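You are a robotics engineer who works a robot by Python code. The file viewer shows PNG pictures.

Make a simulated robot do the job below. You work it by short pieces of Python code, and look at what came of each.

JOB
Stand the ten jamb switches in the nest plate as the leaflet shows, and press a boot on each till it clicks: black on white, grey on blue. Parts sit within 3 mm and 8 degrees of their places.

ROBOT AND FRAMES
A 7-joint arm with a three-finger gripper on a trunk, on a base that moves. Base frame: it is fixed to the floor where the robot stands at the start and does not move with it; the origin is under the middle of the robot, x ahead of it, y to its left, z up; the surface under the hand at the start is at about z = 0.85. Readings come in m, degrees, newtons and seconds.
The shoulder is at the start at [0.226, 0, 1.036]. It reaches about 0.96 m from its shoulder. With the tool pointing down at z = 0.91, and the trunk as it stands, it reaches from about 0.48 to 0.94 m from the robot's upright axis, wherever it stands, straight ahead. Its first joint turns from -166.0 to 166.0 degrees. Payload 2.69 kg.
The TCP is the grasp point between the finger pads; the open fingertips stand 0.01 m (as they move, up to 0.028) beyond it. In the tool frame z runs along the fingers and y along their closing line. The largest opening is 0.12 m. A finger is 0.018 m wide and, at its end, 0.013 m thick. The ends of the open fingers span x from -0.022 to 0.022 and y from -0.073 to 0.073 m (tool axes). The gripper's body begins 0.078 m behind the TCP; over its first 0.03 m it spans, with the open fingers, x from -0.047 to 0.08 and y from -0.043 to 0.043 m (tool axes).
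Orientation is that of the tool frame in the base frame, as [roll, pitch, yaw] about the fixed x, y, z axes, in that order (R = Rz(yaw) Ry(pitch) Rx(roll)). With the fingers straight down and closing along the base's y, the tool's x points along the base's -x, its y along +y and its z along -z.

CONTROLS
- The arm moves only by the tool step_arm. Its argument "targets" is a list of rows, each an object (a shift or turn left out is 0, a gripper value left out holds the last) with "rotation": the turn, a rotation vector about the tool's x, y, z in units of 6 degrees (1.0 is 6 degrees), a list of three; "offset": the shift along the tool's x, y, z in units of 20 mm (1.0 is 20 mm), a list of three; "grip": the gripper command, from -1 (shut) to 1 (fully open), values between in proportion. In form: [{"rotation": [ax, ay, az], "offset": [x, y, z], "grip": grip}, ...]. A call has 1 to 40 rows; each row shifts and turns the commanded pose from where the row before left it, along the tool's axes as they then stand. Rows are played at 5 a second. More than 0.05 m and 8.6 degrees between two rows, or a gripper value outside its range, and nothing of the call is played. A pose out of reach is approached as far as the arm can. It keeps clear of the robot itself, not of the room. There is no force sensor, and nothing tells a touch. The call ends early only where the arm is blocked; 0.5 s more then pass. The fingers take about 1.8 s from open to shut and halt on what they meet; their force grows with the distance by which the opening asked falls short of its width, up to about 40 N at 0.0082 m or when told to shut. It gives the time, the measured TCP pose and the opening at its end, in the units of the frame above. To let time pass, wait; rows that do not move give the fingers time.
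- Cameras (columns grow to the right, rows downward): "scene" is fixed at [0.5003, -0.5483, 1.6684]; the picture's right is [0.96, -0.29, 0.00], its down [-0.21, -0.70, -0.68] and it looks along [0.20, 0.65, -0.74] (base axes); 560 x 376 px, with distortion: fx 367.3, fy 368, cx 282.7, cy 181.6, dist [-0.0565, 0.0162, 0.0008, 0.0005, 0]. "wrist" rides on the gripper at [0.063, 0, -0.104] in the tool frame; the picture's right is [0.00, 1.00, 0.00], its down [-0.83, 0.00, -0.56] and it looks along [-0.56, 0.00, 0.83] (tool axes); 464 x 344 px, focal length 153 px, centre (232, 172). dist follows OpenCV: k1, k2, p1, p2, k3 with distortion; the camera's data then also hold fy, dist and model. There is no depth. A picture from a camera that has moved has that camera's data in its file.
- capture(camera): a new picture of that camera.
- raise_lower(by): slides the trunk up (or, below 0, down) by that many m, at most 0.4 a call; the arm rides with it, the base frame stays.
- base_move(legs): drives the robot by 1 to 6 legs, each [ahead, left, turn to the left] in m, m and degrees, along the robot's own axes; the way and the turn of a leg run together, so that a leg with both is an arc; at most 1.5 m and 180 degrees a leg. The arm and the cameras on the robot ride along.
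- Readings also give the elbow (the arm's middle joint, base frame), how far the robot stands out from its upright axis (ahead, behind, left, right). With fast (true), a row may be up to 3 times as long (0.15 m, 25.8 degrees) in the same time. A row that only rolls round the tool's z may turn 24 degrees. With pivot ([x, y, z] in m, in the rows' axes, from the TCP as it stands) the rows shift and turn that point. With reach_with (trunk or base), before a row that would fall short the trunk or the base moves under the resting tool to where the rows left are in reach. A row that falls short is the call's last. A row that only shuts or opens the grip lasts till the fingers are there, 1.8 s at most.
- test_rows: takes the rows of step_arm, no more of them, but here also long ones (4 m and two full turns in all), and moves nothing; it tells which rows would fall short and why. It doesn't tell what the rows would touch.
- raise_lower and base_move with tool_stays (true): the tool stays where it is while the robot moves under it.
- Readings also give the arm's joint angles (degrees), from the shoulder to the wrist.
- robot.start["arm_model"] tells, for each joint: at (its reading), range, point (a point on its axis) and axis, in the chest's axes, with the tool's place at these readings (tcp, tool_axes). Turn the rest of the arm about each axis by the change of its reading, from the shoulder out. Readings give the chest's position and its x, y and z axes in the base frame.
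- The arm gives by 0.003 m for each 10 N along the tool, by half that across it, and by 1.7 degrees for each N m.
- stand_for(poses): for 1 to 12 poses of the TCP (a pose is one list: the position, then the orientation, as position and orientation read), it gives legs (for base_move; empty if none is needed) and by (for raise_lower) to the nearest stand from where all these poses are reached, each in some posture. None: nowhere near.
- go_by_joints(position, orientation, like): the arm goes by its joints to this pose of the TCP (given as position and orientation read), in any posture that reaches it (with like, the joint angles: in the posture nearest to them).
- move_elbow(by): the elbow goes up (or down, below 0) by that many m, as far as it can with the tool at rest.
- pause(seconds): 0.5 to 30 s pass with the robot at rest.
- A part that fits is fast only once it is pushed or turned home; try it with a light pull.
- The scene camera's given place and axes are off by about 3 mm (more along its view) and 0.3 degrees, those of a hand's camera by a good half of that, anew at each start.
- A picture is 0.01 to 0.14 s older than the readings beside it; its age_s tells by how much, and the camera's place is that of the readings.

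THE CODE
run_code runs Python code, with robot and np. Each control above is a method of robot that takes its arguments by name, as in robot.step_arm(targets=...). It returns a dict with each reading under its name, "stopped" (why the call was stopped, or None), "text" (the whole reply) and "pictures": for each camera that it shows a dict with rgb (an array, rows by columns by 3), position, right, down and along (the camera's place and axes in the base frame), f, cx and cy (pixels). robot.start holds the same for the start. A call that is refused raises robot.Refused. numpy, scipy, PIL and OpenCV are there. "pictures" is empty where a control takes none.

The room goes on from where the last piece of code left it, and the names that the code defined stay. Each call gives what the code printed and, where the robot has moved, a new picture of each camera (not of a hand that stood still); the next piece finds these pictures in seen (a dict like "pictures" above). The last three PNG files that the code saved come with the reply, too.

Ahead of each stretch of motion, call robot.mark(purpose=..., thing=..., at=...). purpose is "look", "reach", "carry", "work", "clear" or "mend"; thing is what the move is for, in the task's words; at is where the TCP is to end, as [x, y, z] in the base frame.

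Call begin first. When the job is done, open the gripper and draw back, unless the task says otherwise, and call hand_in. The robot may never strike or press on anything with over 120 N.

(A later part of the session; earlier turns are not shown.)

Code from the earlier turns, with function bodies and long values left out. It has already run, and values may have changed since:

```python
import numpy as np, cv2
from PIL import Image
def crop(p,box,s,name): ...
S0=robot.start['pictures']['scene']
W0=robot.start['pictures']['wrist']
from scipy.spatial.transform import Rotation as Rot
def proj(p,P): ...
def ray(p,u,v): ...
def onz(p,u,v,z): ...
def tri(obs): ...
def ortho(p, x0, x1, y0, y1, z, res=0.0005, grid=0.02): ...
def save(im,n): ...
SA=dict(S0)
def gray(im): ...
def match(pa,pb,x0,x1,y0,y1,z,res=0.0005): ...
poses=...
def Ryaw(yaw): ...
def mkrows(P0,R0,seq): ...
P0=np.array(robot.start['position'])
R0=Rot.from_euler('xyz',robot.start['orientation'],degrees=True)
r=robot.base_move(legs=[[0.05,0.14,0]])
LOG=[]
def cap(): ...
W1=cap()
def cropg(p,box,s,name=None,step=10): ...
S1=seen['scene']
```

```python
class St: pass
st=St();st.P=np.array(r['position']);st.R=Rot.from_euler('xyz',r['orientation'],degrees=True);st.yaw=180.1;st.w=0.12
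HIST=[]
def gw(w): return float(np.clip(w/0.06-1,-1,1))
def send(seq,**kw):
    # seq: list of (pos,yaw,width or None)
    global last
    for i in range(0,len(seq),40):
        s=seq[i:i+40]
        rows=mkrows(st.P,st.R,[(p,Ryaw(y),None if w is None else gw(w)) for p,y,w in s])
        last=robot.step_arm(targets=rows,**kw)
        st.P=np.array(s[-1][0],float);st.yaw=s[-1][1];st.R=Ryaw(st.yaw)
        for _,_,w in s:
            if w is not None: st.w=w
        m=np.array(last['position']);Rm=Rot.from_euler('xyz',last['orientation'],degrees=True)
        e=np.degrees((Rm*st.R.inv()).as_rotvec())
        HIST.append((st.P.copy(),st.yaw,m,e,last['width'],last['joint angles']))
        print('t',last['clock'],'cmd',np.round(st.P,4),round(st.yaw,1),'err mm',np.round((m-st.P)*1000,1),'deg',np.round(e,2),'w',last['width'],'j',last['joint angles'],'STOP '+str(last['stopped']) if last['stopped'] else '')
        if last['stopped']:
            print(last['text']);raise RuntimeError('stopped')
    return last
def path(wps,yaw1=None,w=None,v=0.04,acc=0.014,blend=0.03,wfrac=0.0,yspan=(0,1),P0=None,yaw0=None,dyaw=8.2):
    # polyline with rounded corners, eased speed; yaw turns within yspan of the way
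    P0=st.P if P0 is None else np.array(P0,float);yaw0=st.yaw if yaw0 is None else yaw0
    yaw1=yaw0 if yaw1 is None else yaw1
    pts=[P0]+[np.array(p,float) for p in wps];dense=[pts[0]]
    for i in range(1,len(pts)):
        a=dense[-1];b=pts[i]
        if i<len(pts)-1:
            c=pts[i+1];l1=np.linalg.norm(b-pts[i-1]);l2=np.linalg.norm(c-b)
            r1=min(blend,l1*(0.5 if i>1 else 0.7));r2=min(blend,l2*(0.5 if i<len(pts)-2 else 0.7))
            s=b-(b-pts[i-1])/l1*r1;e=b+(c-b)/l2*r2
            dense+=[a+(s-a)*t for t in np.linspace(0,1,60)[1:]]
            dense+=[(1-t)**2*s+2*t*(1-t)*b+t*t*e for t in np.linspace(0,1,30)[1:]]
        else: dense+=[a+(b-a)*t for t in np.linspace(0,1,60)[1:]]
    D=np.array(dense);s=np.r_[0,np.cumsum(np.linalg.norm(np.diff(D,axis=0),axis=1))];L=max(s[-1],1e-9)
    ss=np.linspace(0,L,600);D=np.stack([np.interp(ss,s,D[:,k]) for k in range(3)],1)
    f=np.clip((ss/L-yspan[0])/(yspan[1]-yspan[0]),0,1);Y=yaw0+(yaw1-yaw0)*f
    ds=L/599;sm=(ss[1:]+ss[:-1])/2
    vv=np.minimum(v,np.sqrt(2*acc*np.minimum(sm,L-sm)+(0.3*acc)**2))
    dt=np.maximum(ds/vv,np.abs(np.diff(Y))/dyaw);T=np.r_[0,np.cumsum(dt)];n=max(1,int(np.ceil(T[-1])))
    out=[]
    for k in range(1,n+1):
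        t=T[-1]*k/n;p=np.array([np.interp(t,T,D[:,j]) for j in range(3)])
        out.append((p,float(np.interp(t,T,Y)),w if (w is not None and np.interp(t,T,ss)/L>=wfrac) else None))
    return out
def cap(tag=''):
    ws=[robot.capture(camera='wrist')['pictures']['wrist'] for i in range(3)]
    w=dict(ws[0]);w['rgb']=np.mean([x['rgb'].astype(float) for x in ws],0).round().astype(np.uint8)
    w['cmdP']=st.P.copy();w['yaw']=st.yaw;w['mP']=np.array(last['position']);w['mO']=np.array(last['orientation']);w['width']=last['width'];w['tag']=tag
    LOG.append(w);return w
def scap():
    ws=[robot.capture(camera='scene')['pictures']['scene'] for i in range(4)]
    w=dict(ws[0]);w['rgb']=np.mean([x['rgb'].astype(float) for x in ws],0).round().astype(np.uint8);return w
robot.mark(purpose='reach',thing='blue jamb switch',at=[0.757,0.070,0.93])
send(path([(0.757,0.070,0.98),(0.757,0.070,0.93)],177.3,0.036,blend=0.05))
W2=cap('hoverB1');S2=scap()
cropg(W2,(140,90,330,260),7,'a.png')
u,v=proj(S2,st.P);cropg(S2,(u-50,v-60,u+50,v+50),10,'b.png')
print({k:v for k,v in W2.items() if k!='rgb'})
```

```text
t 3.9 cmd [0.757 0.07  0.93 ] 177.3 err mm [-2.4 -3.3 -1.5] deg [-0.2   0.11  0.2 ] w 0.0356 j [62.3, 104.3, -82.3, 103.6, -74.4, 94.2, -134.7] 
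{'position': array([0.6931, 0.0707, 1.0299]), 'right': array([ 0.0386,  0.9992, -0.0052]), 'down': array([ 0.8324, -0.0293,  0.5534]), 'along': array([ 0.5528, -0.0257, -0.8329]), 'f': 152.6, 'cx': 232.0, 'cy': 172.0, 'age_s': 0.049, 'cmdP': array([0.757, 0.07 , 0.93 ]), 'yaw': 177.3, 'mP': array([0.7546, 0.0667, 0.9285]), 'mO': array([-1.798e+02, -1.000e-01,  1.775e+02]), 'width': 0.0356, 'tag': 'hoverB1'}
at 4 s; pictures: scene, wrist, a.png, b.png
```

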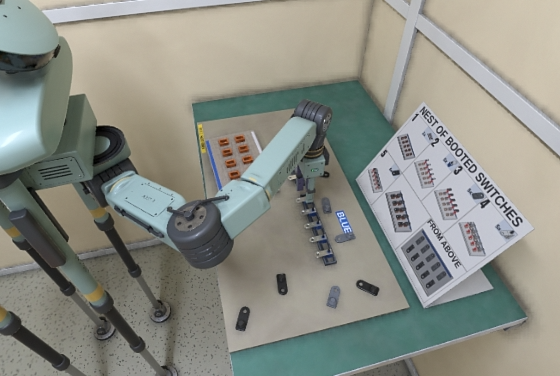

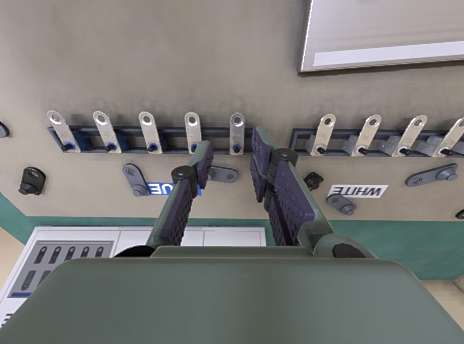

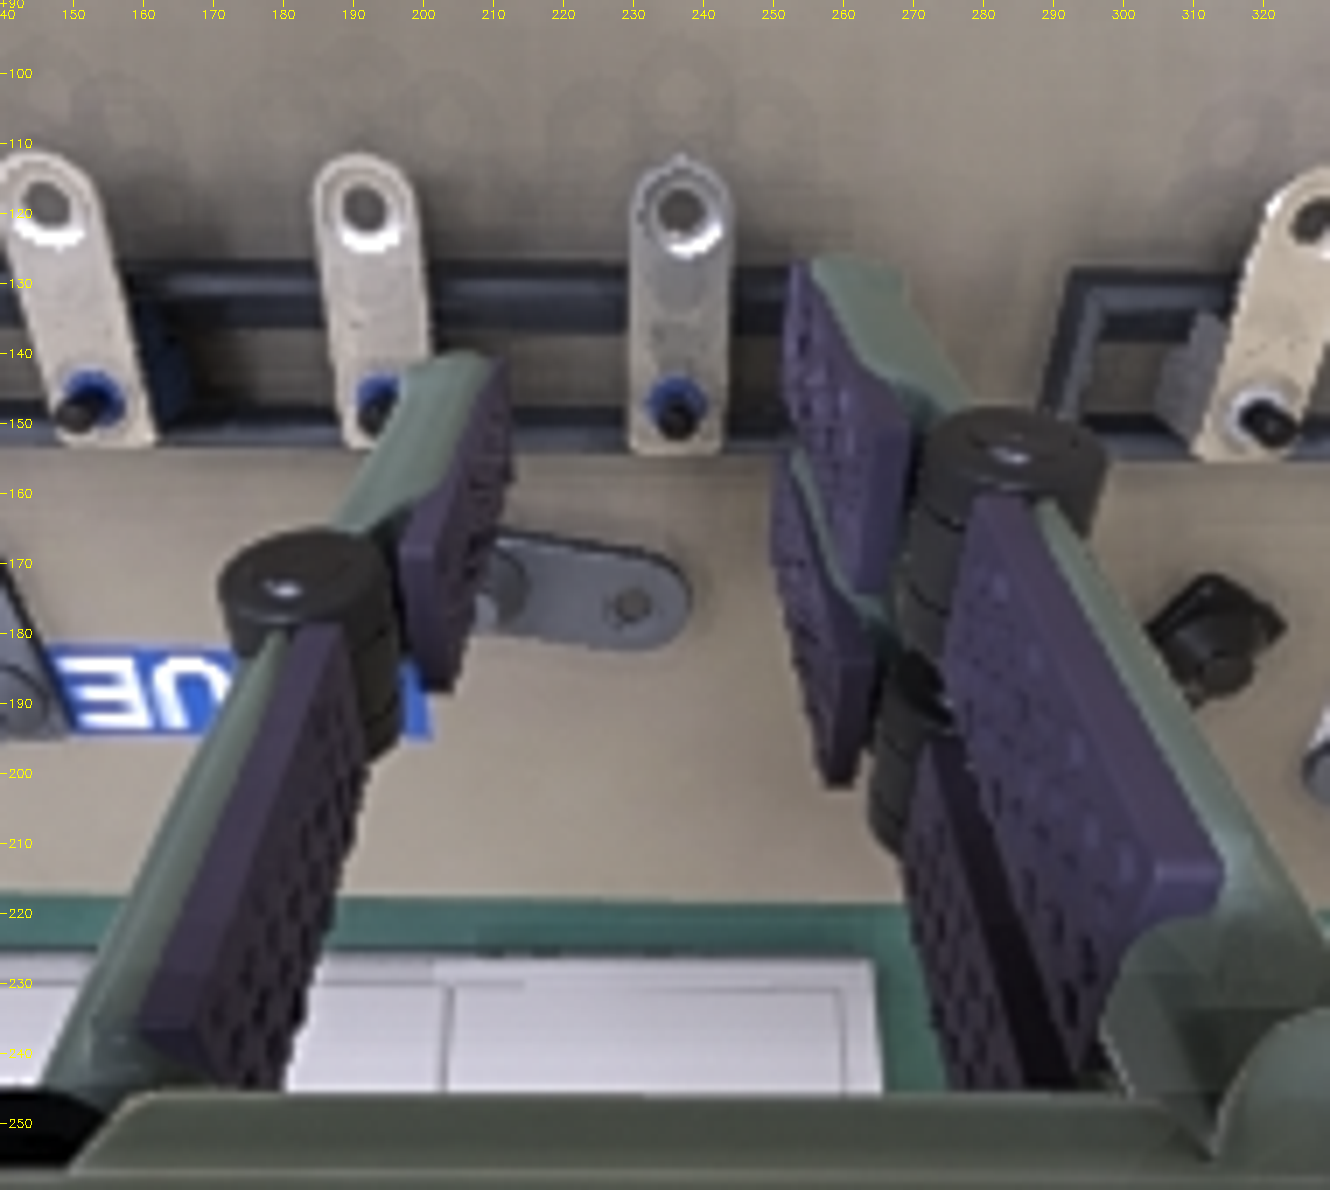

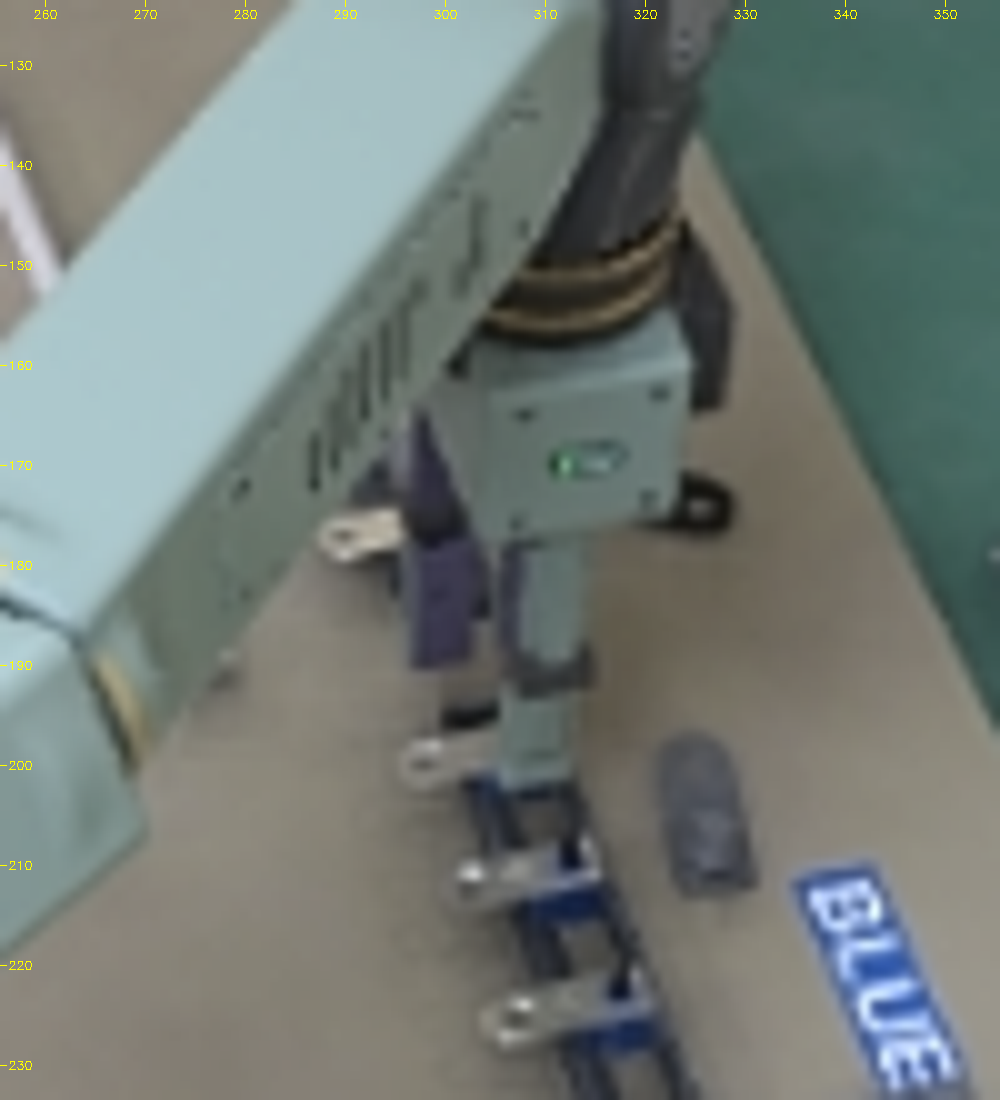

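```python
print(last['text']);print({k:{a:b for a,b in v.items() if a!='rgb'} for k,v in last['pictures'].items()})
print({a:b for a,b in seen['wrist'].items() if a!='rgb'})
r=robot.pause(seconds=0.5);print(r['text'])
w=robot.capture(camera='wrist')['pictures']['wrist'];print({a:b for a,b in w.items() if a!='rgb'})
print(np.abs(w['rgb'].astype(float)-W2['rgb']).mean())
def cam_in_tool(w,P,O):
    R=Rot.from_euler('xyz',O,degrees=True)
    return np.round(R.inv().apply(w['position']-P),4),np.round(R.inv().apply(w['along']),4),np.round(R.inv().apply(w['right']),4)
print(cam_in_tool(W0,np.array(robot.start['position']),robot.start['orientation']))
print(cam_in_tool(w,np.array(r['position']),r['orientation']))
print(cam_in_tool(last['pictures']['wrist'],np.array(last['position']),last['orientation']) if last['pictures'] else None)
```

```text
clock: 3.9
position: [0.7546, 0.0667, 0.9285]
orientation: [-179.8, -0.1, 177.5]
width: 0.0356
joint angles: [62.3, 104.3, -82.3, 103.6, -74.4, 94.2, -134.7]
elbow: [0.4704, -0.1511, 1.1301]
joints allow a turn about the tool's z of: [310.0, -40.0]
trunk travel left (down, up): [-0.613, 0.0]
robot x, y, heading: [0.0511, 0.1424, -0.4]
stands out: [0.756, 0.306, 0.306, 0.364]
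chest position: [0.1774, 0.1398, 1.0366]
chest axes: [[1.0, 0.0001, -0.0001], [-0.0001, 1.0, 0.0], [0.0001, 0.0, 1.0]]
{}
{'position': array([0.6931, 0.0707, 1.0299]), 'right': array([ 0.0386,  0.9992, -0.0052]), 'down': array([ 0.8324, -0.0293,  0.5534]), 'along': array([ 0.5528, -0.0257, -0.8329]), 'f': 152.6, 'cx': 232.0, 'cy': 172.0, 'age_s': 0.049}
clock: 4.4
position: [0.7546, 0.0666, 0.929]
orientation: [-179.8, 0.0, 177.5]
width: 0.0356
joint angles: [62.4, 104.2, -82.2, 103.6, -74.4, 94.1, -134.7]
elbow: [0.469, -0.151, 1.1305]
trunk travel left (down, up): [-0.613, 0.0]
robot x, y, heading: [0.0511, 0.1424, -0.4]
stands out: [0.756, 0.306, 0.306, 0.364]
chest position: [0.1773, 0.1398, 1.0366]
chest axes: [[1.0, 0.0001, 0.0], [-0.0001, 1.0, 0.0], [0.0, 0.0, 1.0]]
{'position': array([0.6929, 0.0706, 1.0303]), 'right': array([ 0.0386,  0.9992, -0.0042]), 'down': array([ 0.8315, -0.0298,  0.5547]), 'along': array([ 0.5542, -0.0249, -0.8321]), 'f': 152.6, 'cx': 232.0, 'cy': 172.0, 'age_s': 0.027}
3.235293871959369
(array([ 6.210e-02,  1.000e-04, -1.031e-01]), array([-5.564e-01, -2.000e-04,  8.310e-01]), array([0.0029, 1.    , 0.002 ]))
(array([ 0.0618,  0.001 , -0.1013]), array([-0.5548,  0.0022,  0.8321]), array([5.000e-03, 9.999e-01, 7.000e-04]))
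None
at 4 s; pictures: scene, wrist
```

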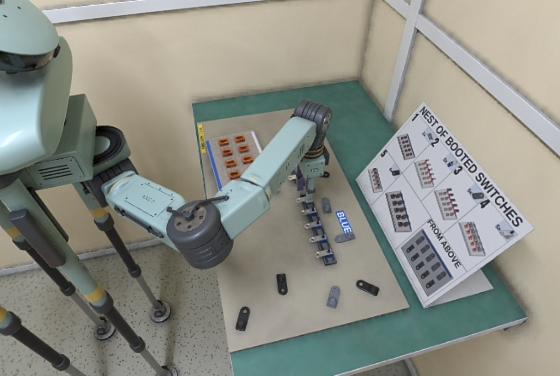

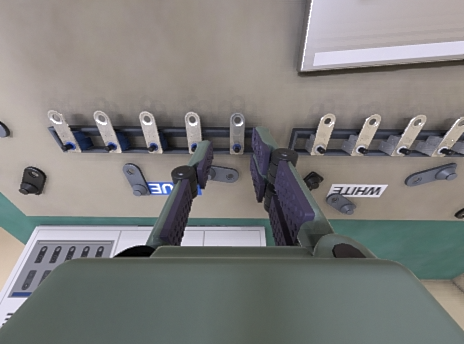

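```python
W2=cap('hoverB1')
cropg(W2,(40,100,170,170),10,'a.png',5)
cropg(W2,(285,100,464,225),8,'b.png',5)
save(ortho(W2,0.71,0.79,-0.08,0.10,0.876,0.000125,0.01),'c.png')
```

```text
at 4 s; pictures: a.png, b.png, c.png
```

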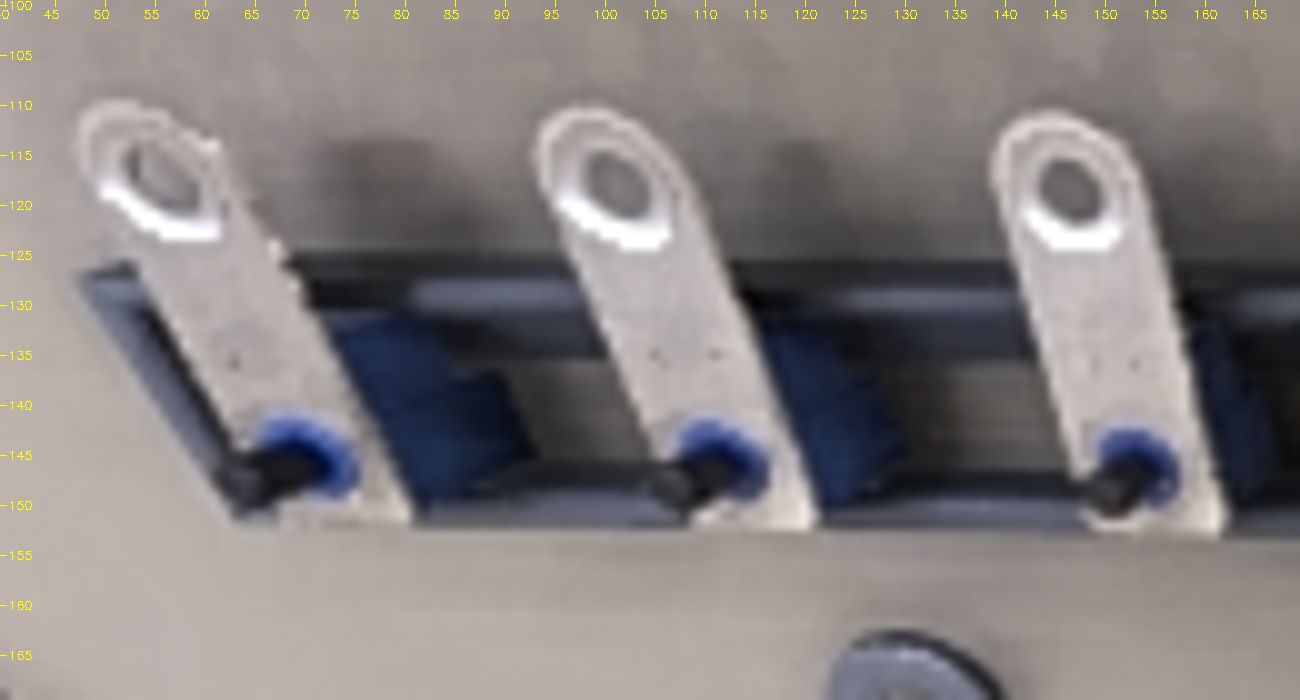

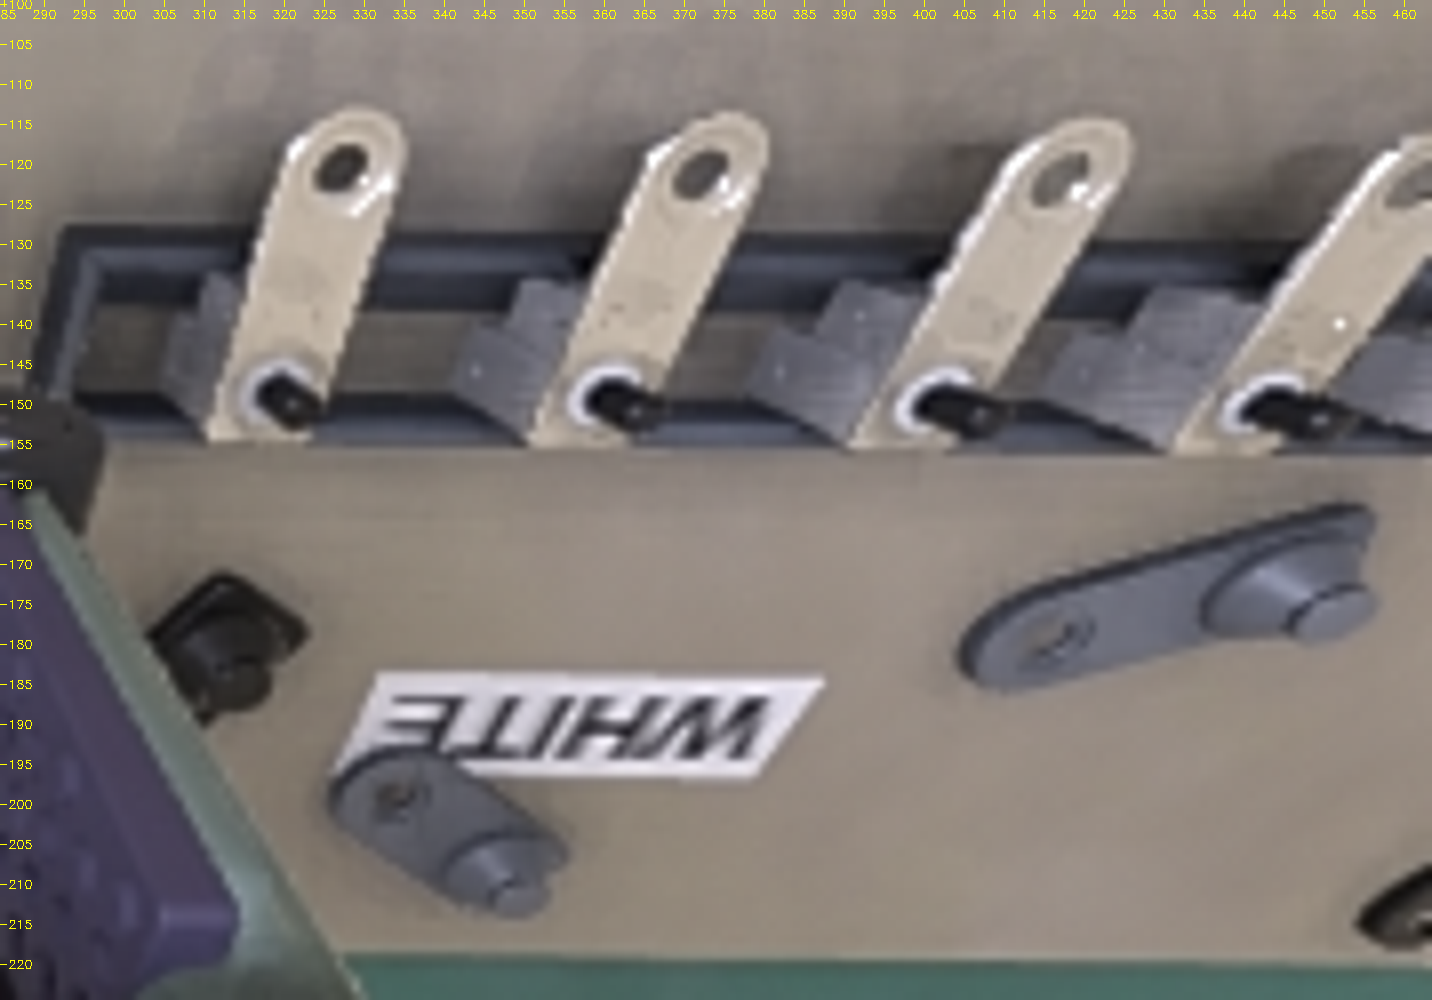

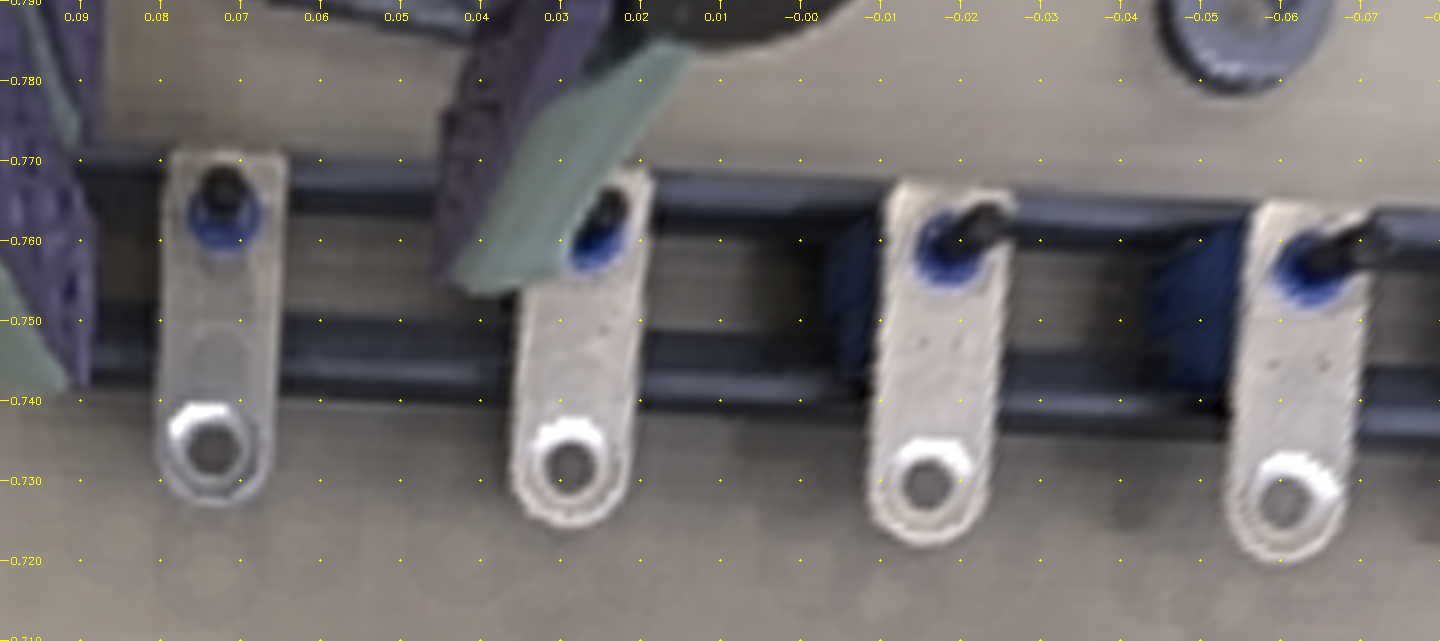

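```python
def planeview(p,O,a,b,ar,br,res=0.0001,grid=5):
    # O origin, a: picture right, b: picture up; ranges in mm
    A=np.arange(ar[0],ar[1],res*1000)/1000;B=np.arange(br[1],br[0],-res*1000)/1000
    BB,AA=np.meshgrid(B,A,indexing='ij')
    P=np.array(O)+AA[...,None]*np.array(a)+BB[...,None]*np.array(b)
    uv=proj(p,P).astype(np.float32);im=np.ascontiguousarray(cv2.remap(p['rgb'],uv[...,0],uv[...,1],cv2.INTER_CUBIC))
    if grid:
        for x in np.arange(np.ceil(ar[0]/grid)*grid,ar[1],grid):
            c=int(round((x-ar[0])/res/1000));cv2.putText(im,'%d'%x,(c-8,12),0,0.35,(255,255,0),1)
            for y in np.arange(np.ceil(br[0]/grid)*grid,br[1],grid):
                r_=int(round((br[1]-y)/res/1000));cv2.circle(im,(c,r_),1,(255,0,0) if x==0 or y==0 else (255,255,0),-1)
                if x==np.ceil(ar[0]/grid)*grid: cv2.putText(im,'%d'%y,(2,r_+4),0,0.35,(255,255,0),1)
    return im
def hv(h): h=np.radians(h);return np.array([np.cos(h),np.sin(h),0])
Z=np.array([0,0,1.])
def bright(im,g=0.6): return (255*(im/255.)**g).astype(np.uint8)
ims=[]
for (u,v),side in (((55.8,117.2),1),((417,121.7),-1),((101.5,118),1),((372,121),-1)):
    Hh=onz(W2,u,v,0.876);print(Hh)
    a=hv(177.2);n=hv(87.2)*side
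    O=Hh-a*0.037+n*0.007
    ims.append(bright(planeview(W2,O,a,Z,(-12,50),(-30,15))))
save(np.vstack([np.hstack(ims[:2]),np.hstack(ims[2:])]),'a.png')
S2=scap()
save(np.vstack([ortho(p,0.55,0.67,0.14,0.41,0.872,0.0002,0.01) for p in (S2,W1)]),'b.png')
```

```text
[ 0.72462314 -0.10496778  0.876     ]
[0.7423526  0.25155989 0.876     ]
[ 0.72707106 -0.06021914  0.876     ]
[0.73999347 0.2068341  0.876     ]
at 4 s; pictures: a.png, b.png
```

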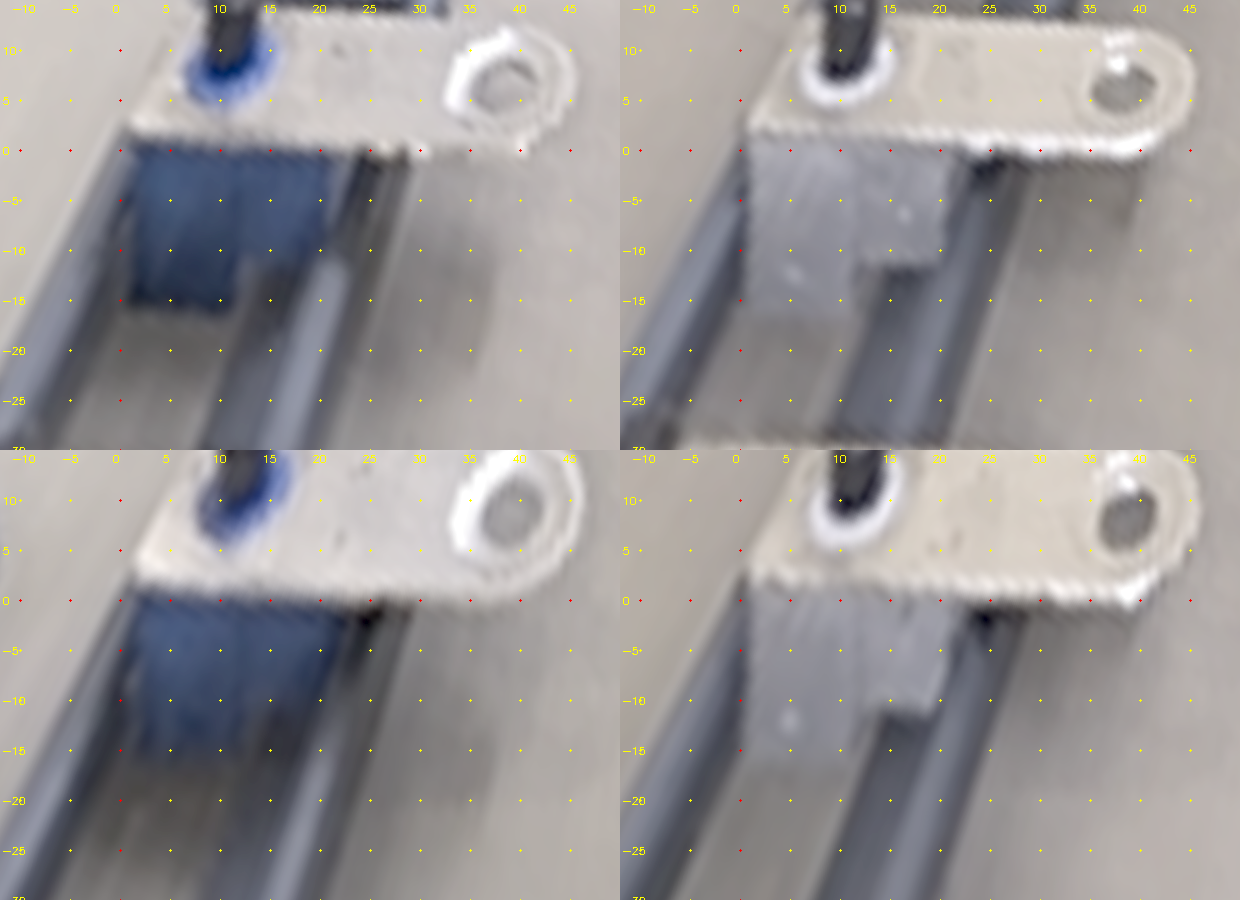

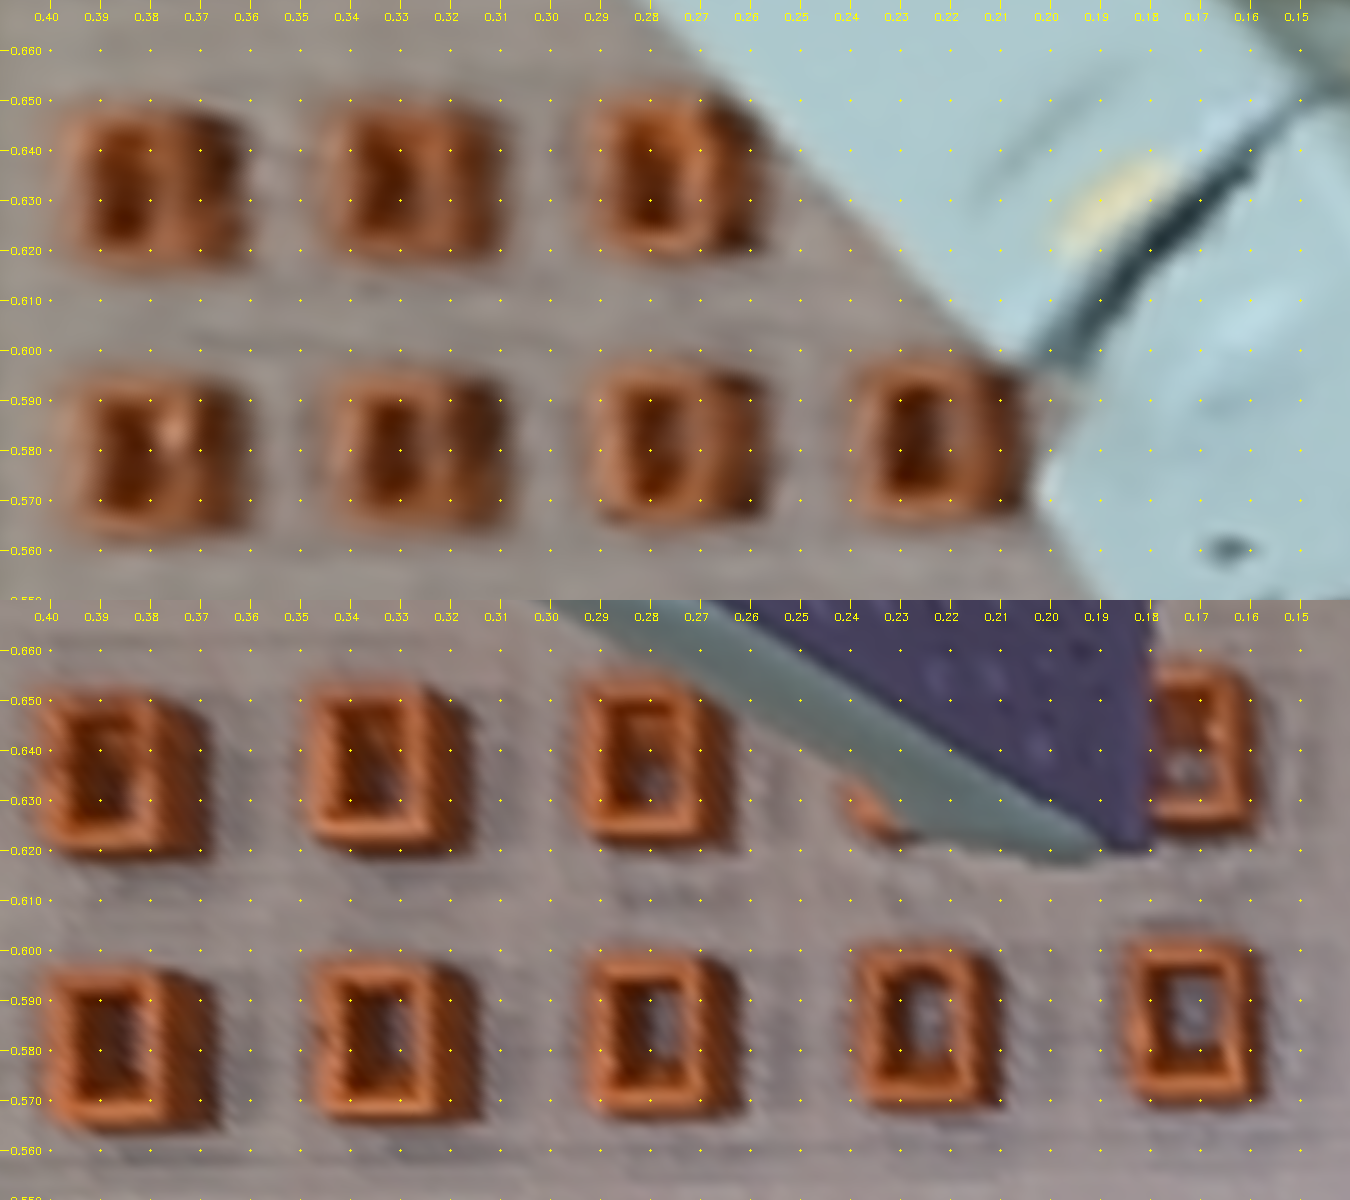

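```python
from scipy.optimize import minimize,least_squares
from scipy.ndimage import map_coordinates,gaussian_filter
st.P=np.array([0.7548,0.0670,0.9285]);W2['cmdP']=st.P.copy()
ang=np.arctan2(0.556,0.831)
EXT={'t':np.array([0.063,0.0,-0.104]),'R':np.array([[0,1,0],[-np.cos(ang),0,-np.sin(ang)],[-np.sin(ang),0,np.cos(ang)]])}
def vcam(w,P=None,R=None):
    P=w['cmdP'] if P is None else P;R=Ryaw(w['yaw']) if R is None else R
    c=dict(w);c['position']=P+R.apply(EXT['t']);c['right'],c['down'],c['along']=R.apply(EXT['R']);return c
def seg(a,b,z=0,n=None,step=1.0):
    a=np.array(a,float);b=np.array(b,float);L=np.linalg.norm(b-a);n=n or max(2,int(L/step)+1)
    t=np.linspace(0,1,n)[:,None];d=(b-a)/L
    return np.c_[a+(b-a)*t,np.full(n,z),np.tile([d[1],-d[0]],(n,1))]
def arc(c,r,a0,a1,z=0,step=1.0):
    n=max(3,int(np.radians(a1-a0)*r/step));a=np.radians(np.linspace(a0,a1,n,endpoint=(a1-a0)<360))
    return np.c_[c[0]+r*np.cos(a),c[1]+r*np.sin(a),np.full(n,z),np.cos(a),np.sin(a)]
def place(M,x,y,z,h):
    a=hv(h);b=hv(h+90)
    return np.array([x,y,z])+(M[:,:1]*a+M[:,1:2]*b+M[:,2:3]*Z)/1000, M[:,3:4]*a+M[:,4:5]*b
def prep(c,s=0.5):
    im=c['rgb'].astype(np.float32);im=np.sqrt(im/255)*255
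    return [gaussian_filter(im[...,k],s) for k in range(3)]
def samp(ch,uv): return np.stack([map_coordinates(c,[uv[:,1],uv[:,0]],order=3,prefilter=False,mode='nearest') for c in ch],1)
OFF=np.array([-0.5,-0.5])  # pixel centre convention
def escore(c,ch,P,N,d=0.0005,cap_=40):
    g=samp(ch,proj(c,P+N*d)+OFF)-samp(ch,proj(c,P-N*d)+OFF)
    m=np.linalg.norm(g,axis=1);return (cap_*np.tanh(m/cap_)).mean()
def fit(c,M,p0,free=(0,1,3),rng=0.003,arng=0,d=0.0005,ch=None):
    ch=ch or prep(c);p0=np.array(p0,float);sc=np.array([1e-3,1e-3,1e-3,2.0])
    f=lambda p:-escore(c,ch,*place(M,*p),d=d)
    best=p0.copy();fb=f(p0)
    if rng:
        for dh in (np.arange(-arng,arng+.1,3) if arng else [0]):
            for dx in np.arange(-rng,rng+1e-6,0.00075):
                for dy in np.arange(-rng,rng+1e-6,0.00075):
                    p=p0+[dx,dy,0,dh];v=f(p)
                    if v<fb: fb=v;best=p
    fr=list(free)
    def g(q):
        p=best.copy();p[fr]+=q*sc[fr];return f(p)
    o=minimize(g,np.zeros(len(fr)),method='Nelder-Mead',options={'initial_simplex':np.vstack([np.zeros(len(fr)),0.5*np.eye(len(fr))]),'xatol':0.01,'fatol':1e-3})
    p=best.copy();p[fr]+=o.x*sc[fr];return p,-o.fun
def show(c,items,box,s=8,name=None,g=0.8):
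    box=[int(b) for b in box];im=bright(cropg(c,box,s),g).copy()
    for M,p in items:
        uv=proj(c,place(M,*p)[0])+OFF
        for u,v in uv: cv2.circle(im,(int((u-box[0]+0.5)*s),int((v-box[1]+0.5)*s)),1,(255,0,0),-1)
    if name: save(im,name)
    return im
# switch model: origin = body centre (11 mm from the back edge), x toward the tab
def SWM(L=44.5,Wd=15,back=-11,hole=26,rh=3.2):
    r=Wd/2;cx=back+L-r
    return np.vstack([seg((back+1,-r),(cx,-r)),arc((cx,0),r,-90,90),seg((cx,r),(back+1,r)),seg((back,r-1),(back,3)),seg((back,-3),(back,-r+1)),arc((hole,0),rh,0,360)])
c=vcam(W2);ch=prep(c);items=[];SW0=[]
for (u,v) in [(236.8,119.7),(191.3,119),(146.3,118.6),(101.5,118),(55.8,117.2),(326.8,120.5),(372,121),(417,121.7)]:
    Hh=onz(c,u+.5,v+.5,0.8775)-hv(177.2)*0.026
    p,s=fit(c,SWM(),[*Hh,177.2],rng=0.0015,ch=ch);items.append((SWM(),p));print(np.round(p,4),round(s,1));SW0.append(p)
for i in (0,2,5):
    p=SW0[i]
    o=minimize(lambda q:-escore(c,ch,*place(SWM(q[0],q[1],q[2],26,q[3]),p[0]+q[4]/1000,p[1]+q[5]/1000,p[2],p[3])),[44.5,15,-11,3.2,0.1,0.1],method='Powell');print(np.round(o.x,2))
show(c,items,(130,100,345,165),7,'a.png')
```

```text
[7.600000e-01 7.220000e-02 8.775000e-01 1.772433e+02] 28.8
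[7.571000e-01 2.650000e-02 8.775000e-01 1.752242e+02] 30.2
[ 7.542000e-01 -1.860000e-02  8.775000e-01  1.741086e+02] 33.3
[ 7.517000e-01 -6.380000e-02  8.775000e-01  1.730551e+02] 30.0
[ 7.490000e-01 -1.085000e-01  8.775000e-01  1.727876e+02] 24.5
[7.650000e-01 1.631000e-01 8.775000e-01 1.793109e+02] 31.6
[  0.7677   0.2089   0.8775 180.607 ] 28.6
[  0.7704   0.2546   0.8775 181.876 ] 26.4
[ 4.474e+01  1.521e+01 -1.123e+01  3.180e+00 -4.000e-02  2.000e-02]
[ 4.380e+01  1.551e+01 -1.032e+01  3.080e+00  2.100e-01  3.000e-02]
[ 4.418e+01  1.550e+01 -1.089e+01  3.180e+00 -6.000e-02  4.000e-02]
at 4 s; pictures: a.png
```

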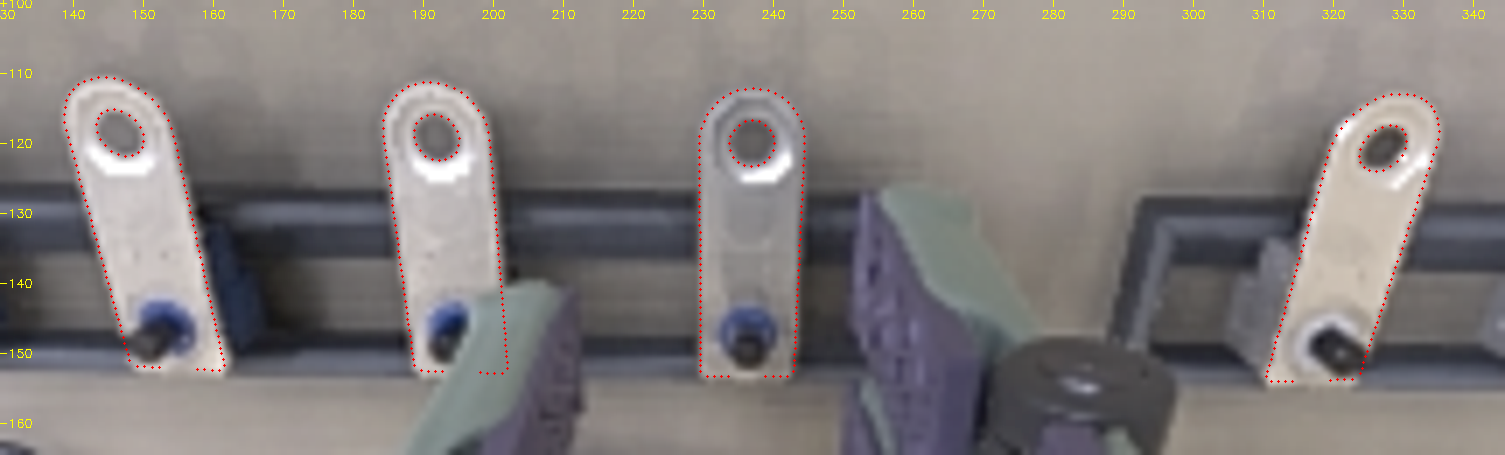

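```python
def Rpart(h,pitch=0,roll=0): return Rot.from_euler('xyz',[roll,pitch,h],degrees=True)  # pitch>0: tab down
def place(M,x,y,z,h,pitch=0,roll=0):
    R=Rpart(h,pitch,roll).as_matrix()
    return np.array([x,y,z])+M[:,:3]@R.T/1000, np.c_[M[:,3:5],np.zeros(len(M))]@R.T
def fit(c,M,p0,free=(0,1,3),rng=0.003,arng=0,d=0.0005,ch=None):
    ch=ch or prep(c);p0=np.array(list(p0)+[0]*(6-len(p0)),float);sc=np.array([1e-3,1e-3,1e-3,2.0,2.0,2.0])
    f=lambda p:-escore(c,ch,*place(M,*p),d=d)
    best=p0.copy();fb=f(p0)
    if rng:
        for dh in (np.arange(-arng,arng+.1,3) if arng else [0]):
            for dx in np.arange(-rng,rng+1e-6,0.00075):
                for dy in np.arange(-rng,rng+1e-6,0.00075):
                    p=p0+[dx,dy,0,dh,0,0];v=f(p)
                    if v<fb: fb=v;best=p
    fr=list(free)
    def g(q):
        p=best.copy();p[fr]+=q*sc[fr];return f(p)
    o=minimize(g,np.zeros(len(fr)),method='Nelder-Mead',options={'initial_simplex':np.vstack([np.zeros(len(fr)),0.5*np.eye(len(fr))]),'xatol':0.01,'fatol':1e-3})
    p=best.copy();p[fr]+=o.x*sc[fr];return p,-o.fun
np.set_printoptions(suppress=True,linewidth=160)
SW=SWM(44.5,15.2,-11,26,3.15)
for pitch in (3,4,5):
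    out=[fit(c,SW,[p[0],p[1],0.8785,177,pitch],rng=0.0015,ch=ch) for p in SW0]
    A=np.array([o[0] for o in out]);print(pitch,np.round(A[:,3],1),np.round(np.mean([o[1] for o in out]),2),np.round(np.linalg.norm(np.diff(A[:,:2],axis=0),axis=1)*1000,2))
    print(np.round(A[:,:2],4).T, np.degrees(np.arctan(np.polyfit(A[:,1],A[:,0],1)[0])))
o=minimize(lambda q:-sum(escore(c,ch,*place(SWM(q[0],q[1],q[2],26,q[3]),*p)) for p in [fit(c,SW,[p[0],p[1],0.8785,177,4],rng=0.0015,ch=ch)[0] for p in SW0[:0]]),[1]*4,options={'maxiter':1})
for i in (0,2,5):
    p=fit(c,SW,[SW0[i][0],SW0[i][1],0.8785,177,4],rng=0.0015,ch=ch)[0]
    o=minimize(lambda q:-escore(c,ch,*place(SWM(q[0],q[1],q[2],26,q[3]),p[0]+q[4]/1000,p[1]+q[5]/1000,*p[2:])),[44.5,15,-11,3.2,0.1,0.1],method='Powell');print(np.round(o.x,2))
```

```text
3 [177.1 176.3 176.  175.9 176.5 177.4 177.5 178.1] 29.17 [ 45.33  45.06  44.93  44.44 270.29  45.46  45.56]
[[ 0.7599  0.7571  0.7545  0.7518  0.7492  0.7652  0.7679  0.7705]
 [ 0.0721  0.0269 -0.0181 -0.0629 -0.1073  0.1625  0.2079  0.2534]] 3.380415936650375
4 [177.1 176.5 176.5 176.6 177.5 176.8 176.6 176.7] 29.08 [ 45.31  45.08  44.95  44.47 270.37  45.47  45.49]
[[ 0.7599  0.7572  0.7546  0.7519  0.7493  0.7652  0.768   0.7706]
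 [ 0.0721  0.0269 -0.0181 -0.063  -0.1074  0.1625  0.2079  0.2533]] 3.3815267359710233
5 [177.  176.8 177.1 177.4 179.2 176.3 175.7 175.6] 28.97 [ 45.32  45.08  44.98  44.29 270.22  45.47  45.51]
[[ 0.76    0.7572  0.7546  0.7519  0.7494  0.7652  0.768   0.7706]
 [ 0.0721  0.0269 -0.0181 -0.063  -0.1072  0.1626  0.2079  0.2534]] 3.368629596855375
[ 43.8   15.18 -10.36   3.18   0.13  -0.  ]
[ 44.08  15.47 -10.58   3.09   0.12   0.02]
[ 44.28  15.47 -10.97   3.18  -0.05   0.  ]
at 4 s; pictures: none, as the robot has not moved
```

```python
def Rori(o):
    o=np.atleast_1d(o);o=np.r_[o,np.zeros(3-len(o))]
    return Rot.from_euler('xyz',[180+o[2],o[1],o[0]],degrees=True)
def o3(o): o=np.atleast_1d(np.array(o,float));return np.r_[o,np.zeros(3-len(o))]
st.o=o3(st.yaw)
def send(seq,**kw):
    global last
    for i in range(0,len(seq),40):
        s=seq[i:i+40]
        rows=mkrows(st.P,st.R,[(p,Rori(o),None if w is None else gw(w)) for p,o,w in s])
        last=robot.step_arm(targets=rows,**kw)
        st.P=np.array(s[-1][0],float);st.o=o3(s[-1][1]);st.R=Rori(st.o)
        for _,_,w in s:
            if w is not None: st.w=w
        m=np.array(last['position']);Rm=Rot.from_euler('xyz',last['orientation'],degrees=True)
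        e=np.degrees((Rm*st.R.inv()).as_rotvec())
        HIST.append((st.P.copy(),st.o.copy(),m,e,last['width'],last['joint angles']))
        print('t',last['clock'],'cmd',np.round(st.P,4),np.round(st.o,1),'err mm',np.round((m-st.P)*1000,1),'deg',np.round(e,2),'w',last['width'],'j',last['joint angles'],'STOP '+str(last['stopped']) if last['stopped'] else '')
        if last['stopped']:
            print(last['text']);raise RuntimeError('stopped')
    return last
def path(wps,o1=None,w=None,v=0.04,acc=0.014,blend=0.03,wfrac=0.0,yspan=(0,1),P0=None,o0=None,dyaw=8.2,ydist=None):
    P0=st.P if P0 is None else np.array(P0,float);o0=st.o if o0 is None else o3(o0)
    o1=o0 if o1 is None else o3(o1)
    pts=[P0]+[np.array(p,float) for p in wps];dense=[pts[0]]
    for i in range(1,len(pts)):
        a=dense[-1];b=pts[i]
        if i<len(pts)-1:
            c=pts[i+1];l1=np.linalg.norm(b-pts[i-1]);l2=np.linalg.norm(c-b)
            bl=blend[i-1] if hasattr(blend,'__len__') else blend
            r1=min(bl,l1*(0.5 if i>1 else 0.7));r2=min(bl,l2*(0.5 if i<len(pts)-2 else 0.7))
            s=b-(b-pts[i-1])/l1*r1;e=b+(c-b)/l2*r2
            dense+=[a+(s-a)*t for t in np.linspace(0,1,60)[1:]]
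            dense+=[(1-t)**2*s+2*t*(1-t)*b+t*t*e for t in np.linspace(0,1,30)[1:]]
        else: dense+=[a+(b-a)*t for t in np.linspace(0,1,60)[1:]]
    D=np.array(dense);s=np.r_[0,np.cumsum(np.linalg.norm(np.diff(D,axis=0),axis=1))];L=max(s[-1],1e-9)
    ss=np.linspace(0,L,600);D=np.stack([np.interp(ss,s,D[:,k]) for k in range(3)],1)
    if ydist is not None: yspan=(ydist[0]/L,1-ydist[1]/L)
    f=np.clip((ss/L-yspan[0])/(yspan[1]-yspan[0]),0,1);Y=o0+(o1-o0)*f[:,None]
    ds=L/599;sm=(ss[1:]+ss[:-1])/2
    vv=np.minimum(v,np.sqrt(2*acc*np.minimum(sm,L-sm)+(0.3*acc)**2))
    dt=np.maximum(ds/vv,np.linalg.norm(np.diff(Y,axis=0),axis=1)/dyaw);T=np.r_[0,np.cumsum(dt)];n=max(1,int(np.ceil(T[-1])))
    out=[]
    for k in range(1,n+1):
        t=T[-1]*k/n;p=np.array([np.interp(t,T,D[:,j]) for j in range(3)])
        out.append((p,np.array([np.interp(t,T,Y[:,j]) for j in range(3)]),w if (w is not None and np.interp(t,T,ss)/L>=wfrac) else None))
    return out
def cap(tag=''):
    ws=[robot.capture(camera='wrist')['pictures']['wrist'] for i in range(3)]
    w=dict(ws[-1]);w['rgb']=np.mean([x['rgb'].astype(float) for x in ws[1:]],0).round().astype(np.uint8)
    w['cmdP']=st.P.copy();w['o']=st.o.copy();w['mP']=np.array(last['position']);w['mO']=np.array(last['orientation']);w['width']=last['width'];w['tag']=tag
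    LOG.append(w);return w
W2['o']=o3(177.3)
def vcam(w,P=None,R=None):
    P=w['cmdP'] if P is None else P;R=Rori(w['o']) if R is None else R
    c=dict(w);c['position']=P+R.apply(EXT['t']);c['right'],c['down'],c['along']=R.apply(EXT['R']);return c
def tcam(w):
    # camera in a frame at the TCP with x = tool x, z up
    return vcam(w,np.zeros(3),Rori(0))
p=np.array([0.7599,0.0721,0.8787]);Rp=Rpart(176.8,4)
G=p+Rp.apply([0.002,0,0.023]);print(G)
robot.mark(purpose='reach',thing='blue jamb switch',at=G.tolist())
s=path([G+Rp.apply([0,0,0.014]),G],(176.8,4),v=0.012,acc=0.006,yspan=(0,0.6),blend=0.006)
send(s)
W3=cap('atB1')
cropg(W3,(180,90,290,190),10,'a.png')
q,sc=fit(tcam(W3),SW,[-0.002,0,-0.023,0,0],free=(0,1,2,3),rng=0.002);print(np.round(q*[1000,1000,1000,1,1,1],2),sc)
show(tcam(W3),[(SW,q)],(180,90,290,190),10,'a.png')
```

```text
[0.75630609 0.07230093 0.90150446]
t 5.5 cmd [0.7563 0.0723 0.9015] [176.8   4.    0. ] err mm [ 2.5  0.6 -0.1] deg [-0.2  -0.09 -0.11] w 0.0356 j [63.6, 102.5, -84.0, 108.0, -79.5, 89.2, -131.4] 
[ -0.12   0.13 -22.69   0.15   0.     0.  ] 34.613624572753906
at 6 s; pictures: scene, wrist, a.png
```

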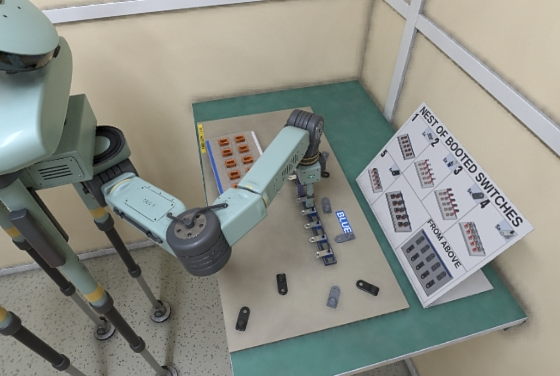

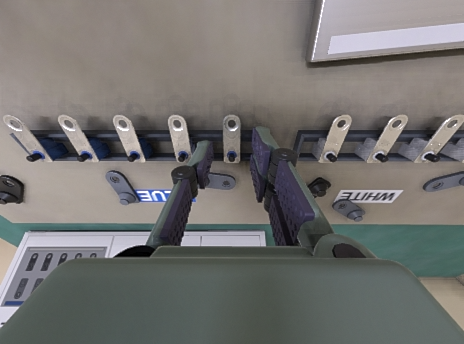

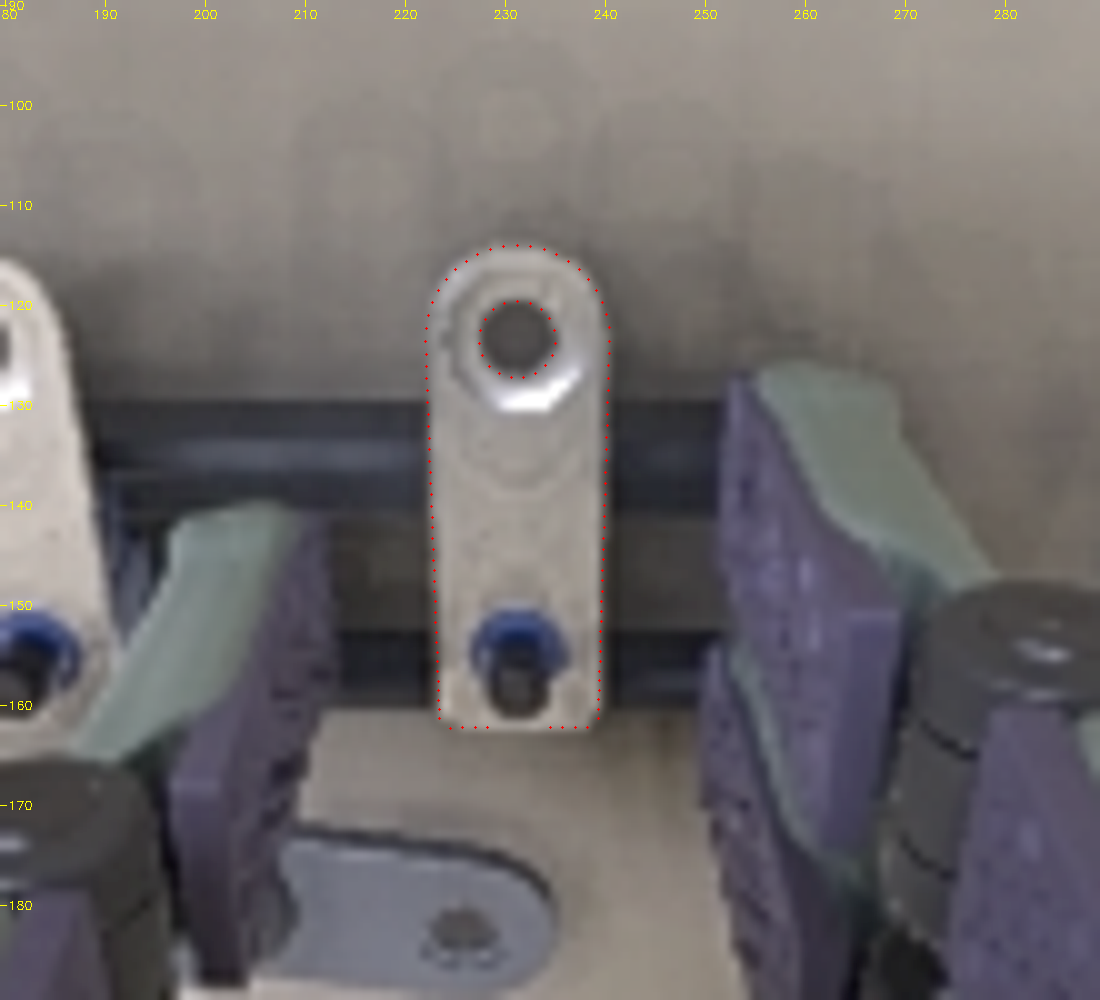

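```python
robot.mark(purpose='reach',thing='blue jamb switch',at=st.P.tolist())
send([(st.P,st.o,0.006)])
W4=cap('gripB1')
q,sc=fit(tcam(W4),SW,[0,0,-0.023,0,0],free=(0,1,2,3),rng=0.002);print(np.round(q*[1000,1000,1000,1,1,1],2),sc)
show(tcam(W4),[(SW,q)],(180,90,290,190),10,'a.png')
if 0.011<last['width']<0.018:
    T=np.array([0.585,0.173,0.93])
    robot.mark(purpose='carry',thing='blue jamb switch',at=T.tolist())
    send(path([st.P+Rp.apply([0,0,0.055]),T+[0,0,0.025],T],(181.5,0),blend=[0.022,0.02],ydist=(0.03,0.02)))
    W5=cap('hoverP1')
    q5,sc=fit(tcam(W5),SW,q,free=(0,1,2,3),rng=0.002);print(np.round(q5*[1000,1000,1000,1,1,1],2),sc)
    show(tcam(W5),[(SW,q5)],(170,80,464,210),5,'b.png')
```

```text
t 6.5 cmd [0.7563 0.0723 0.9015] [176.8   4.    0. ] err mm [ 2.5  0.5 -0. ] deg [-0.2  -0.09 -0.11] w 0.0147 j [63.6, 102.5, -84.0, 108.0, -79.5, 89.1, -131.4] 
[ -0.84   0.01 -25.77  -0.23   0.     0.  ] 27.503549575805664
t 8.7 cmd [0.585 0.173 0.93 ] [181.5   0.    0. ] err mm [ 0.3  0.5 -2.6] deg [ 0.1  0.1 -0.1] w 0.0147 j [67.0, 108.4, -72.8, 136.1, -65.0, 88.1, -110.0] 
[ -0.93  -0.06 -26.01  -0.11   0.     0.  ] 22.060983657836914
at 9 s; pictures: scene, wrist, a.png, b.png
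```

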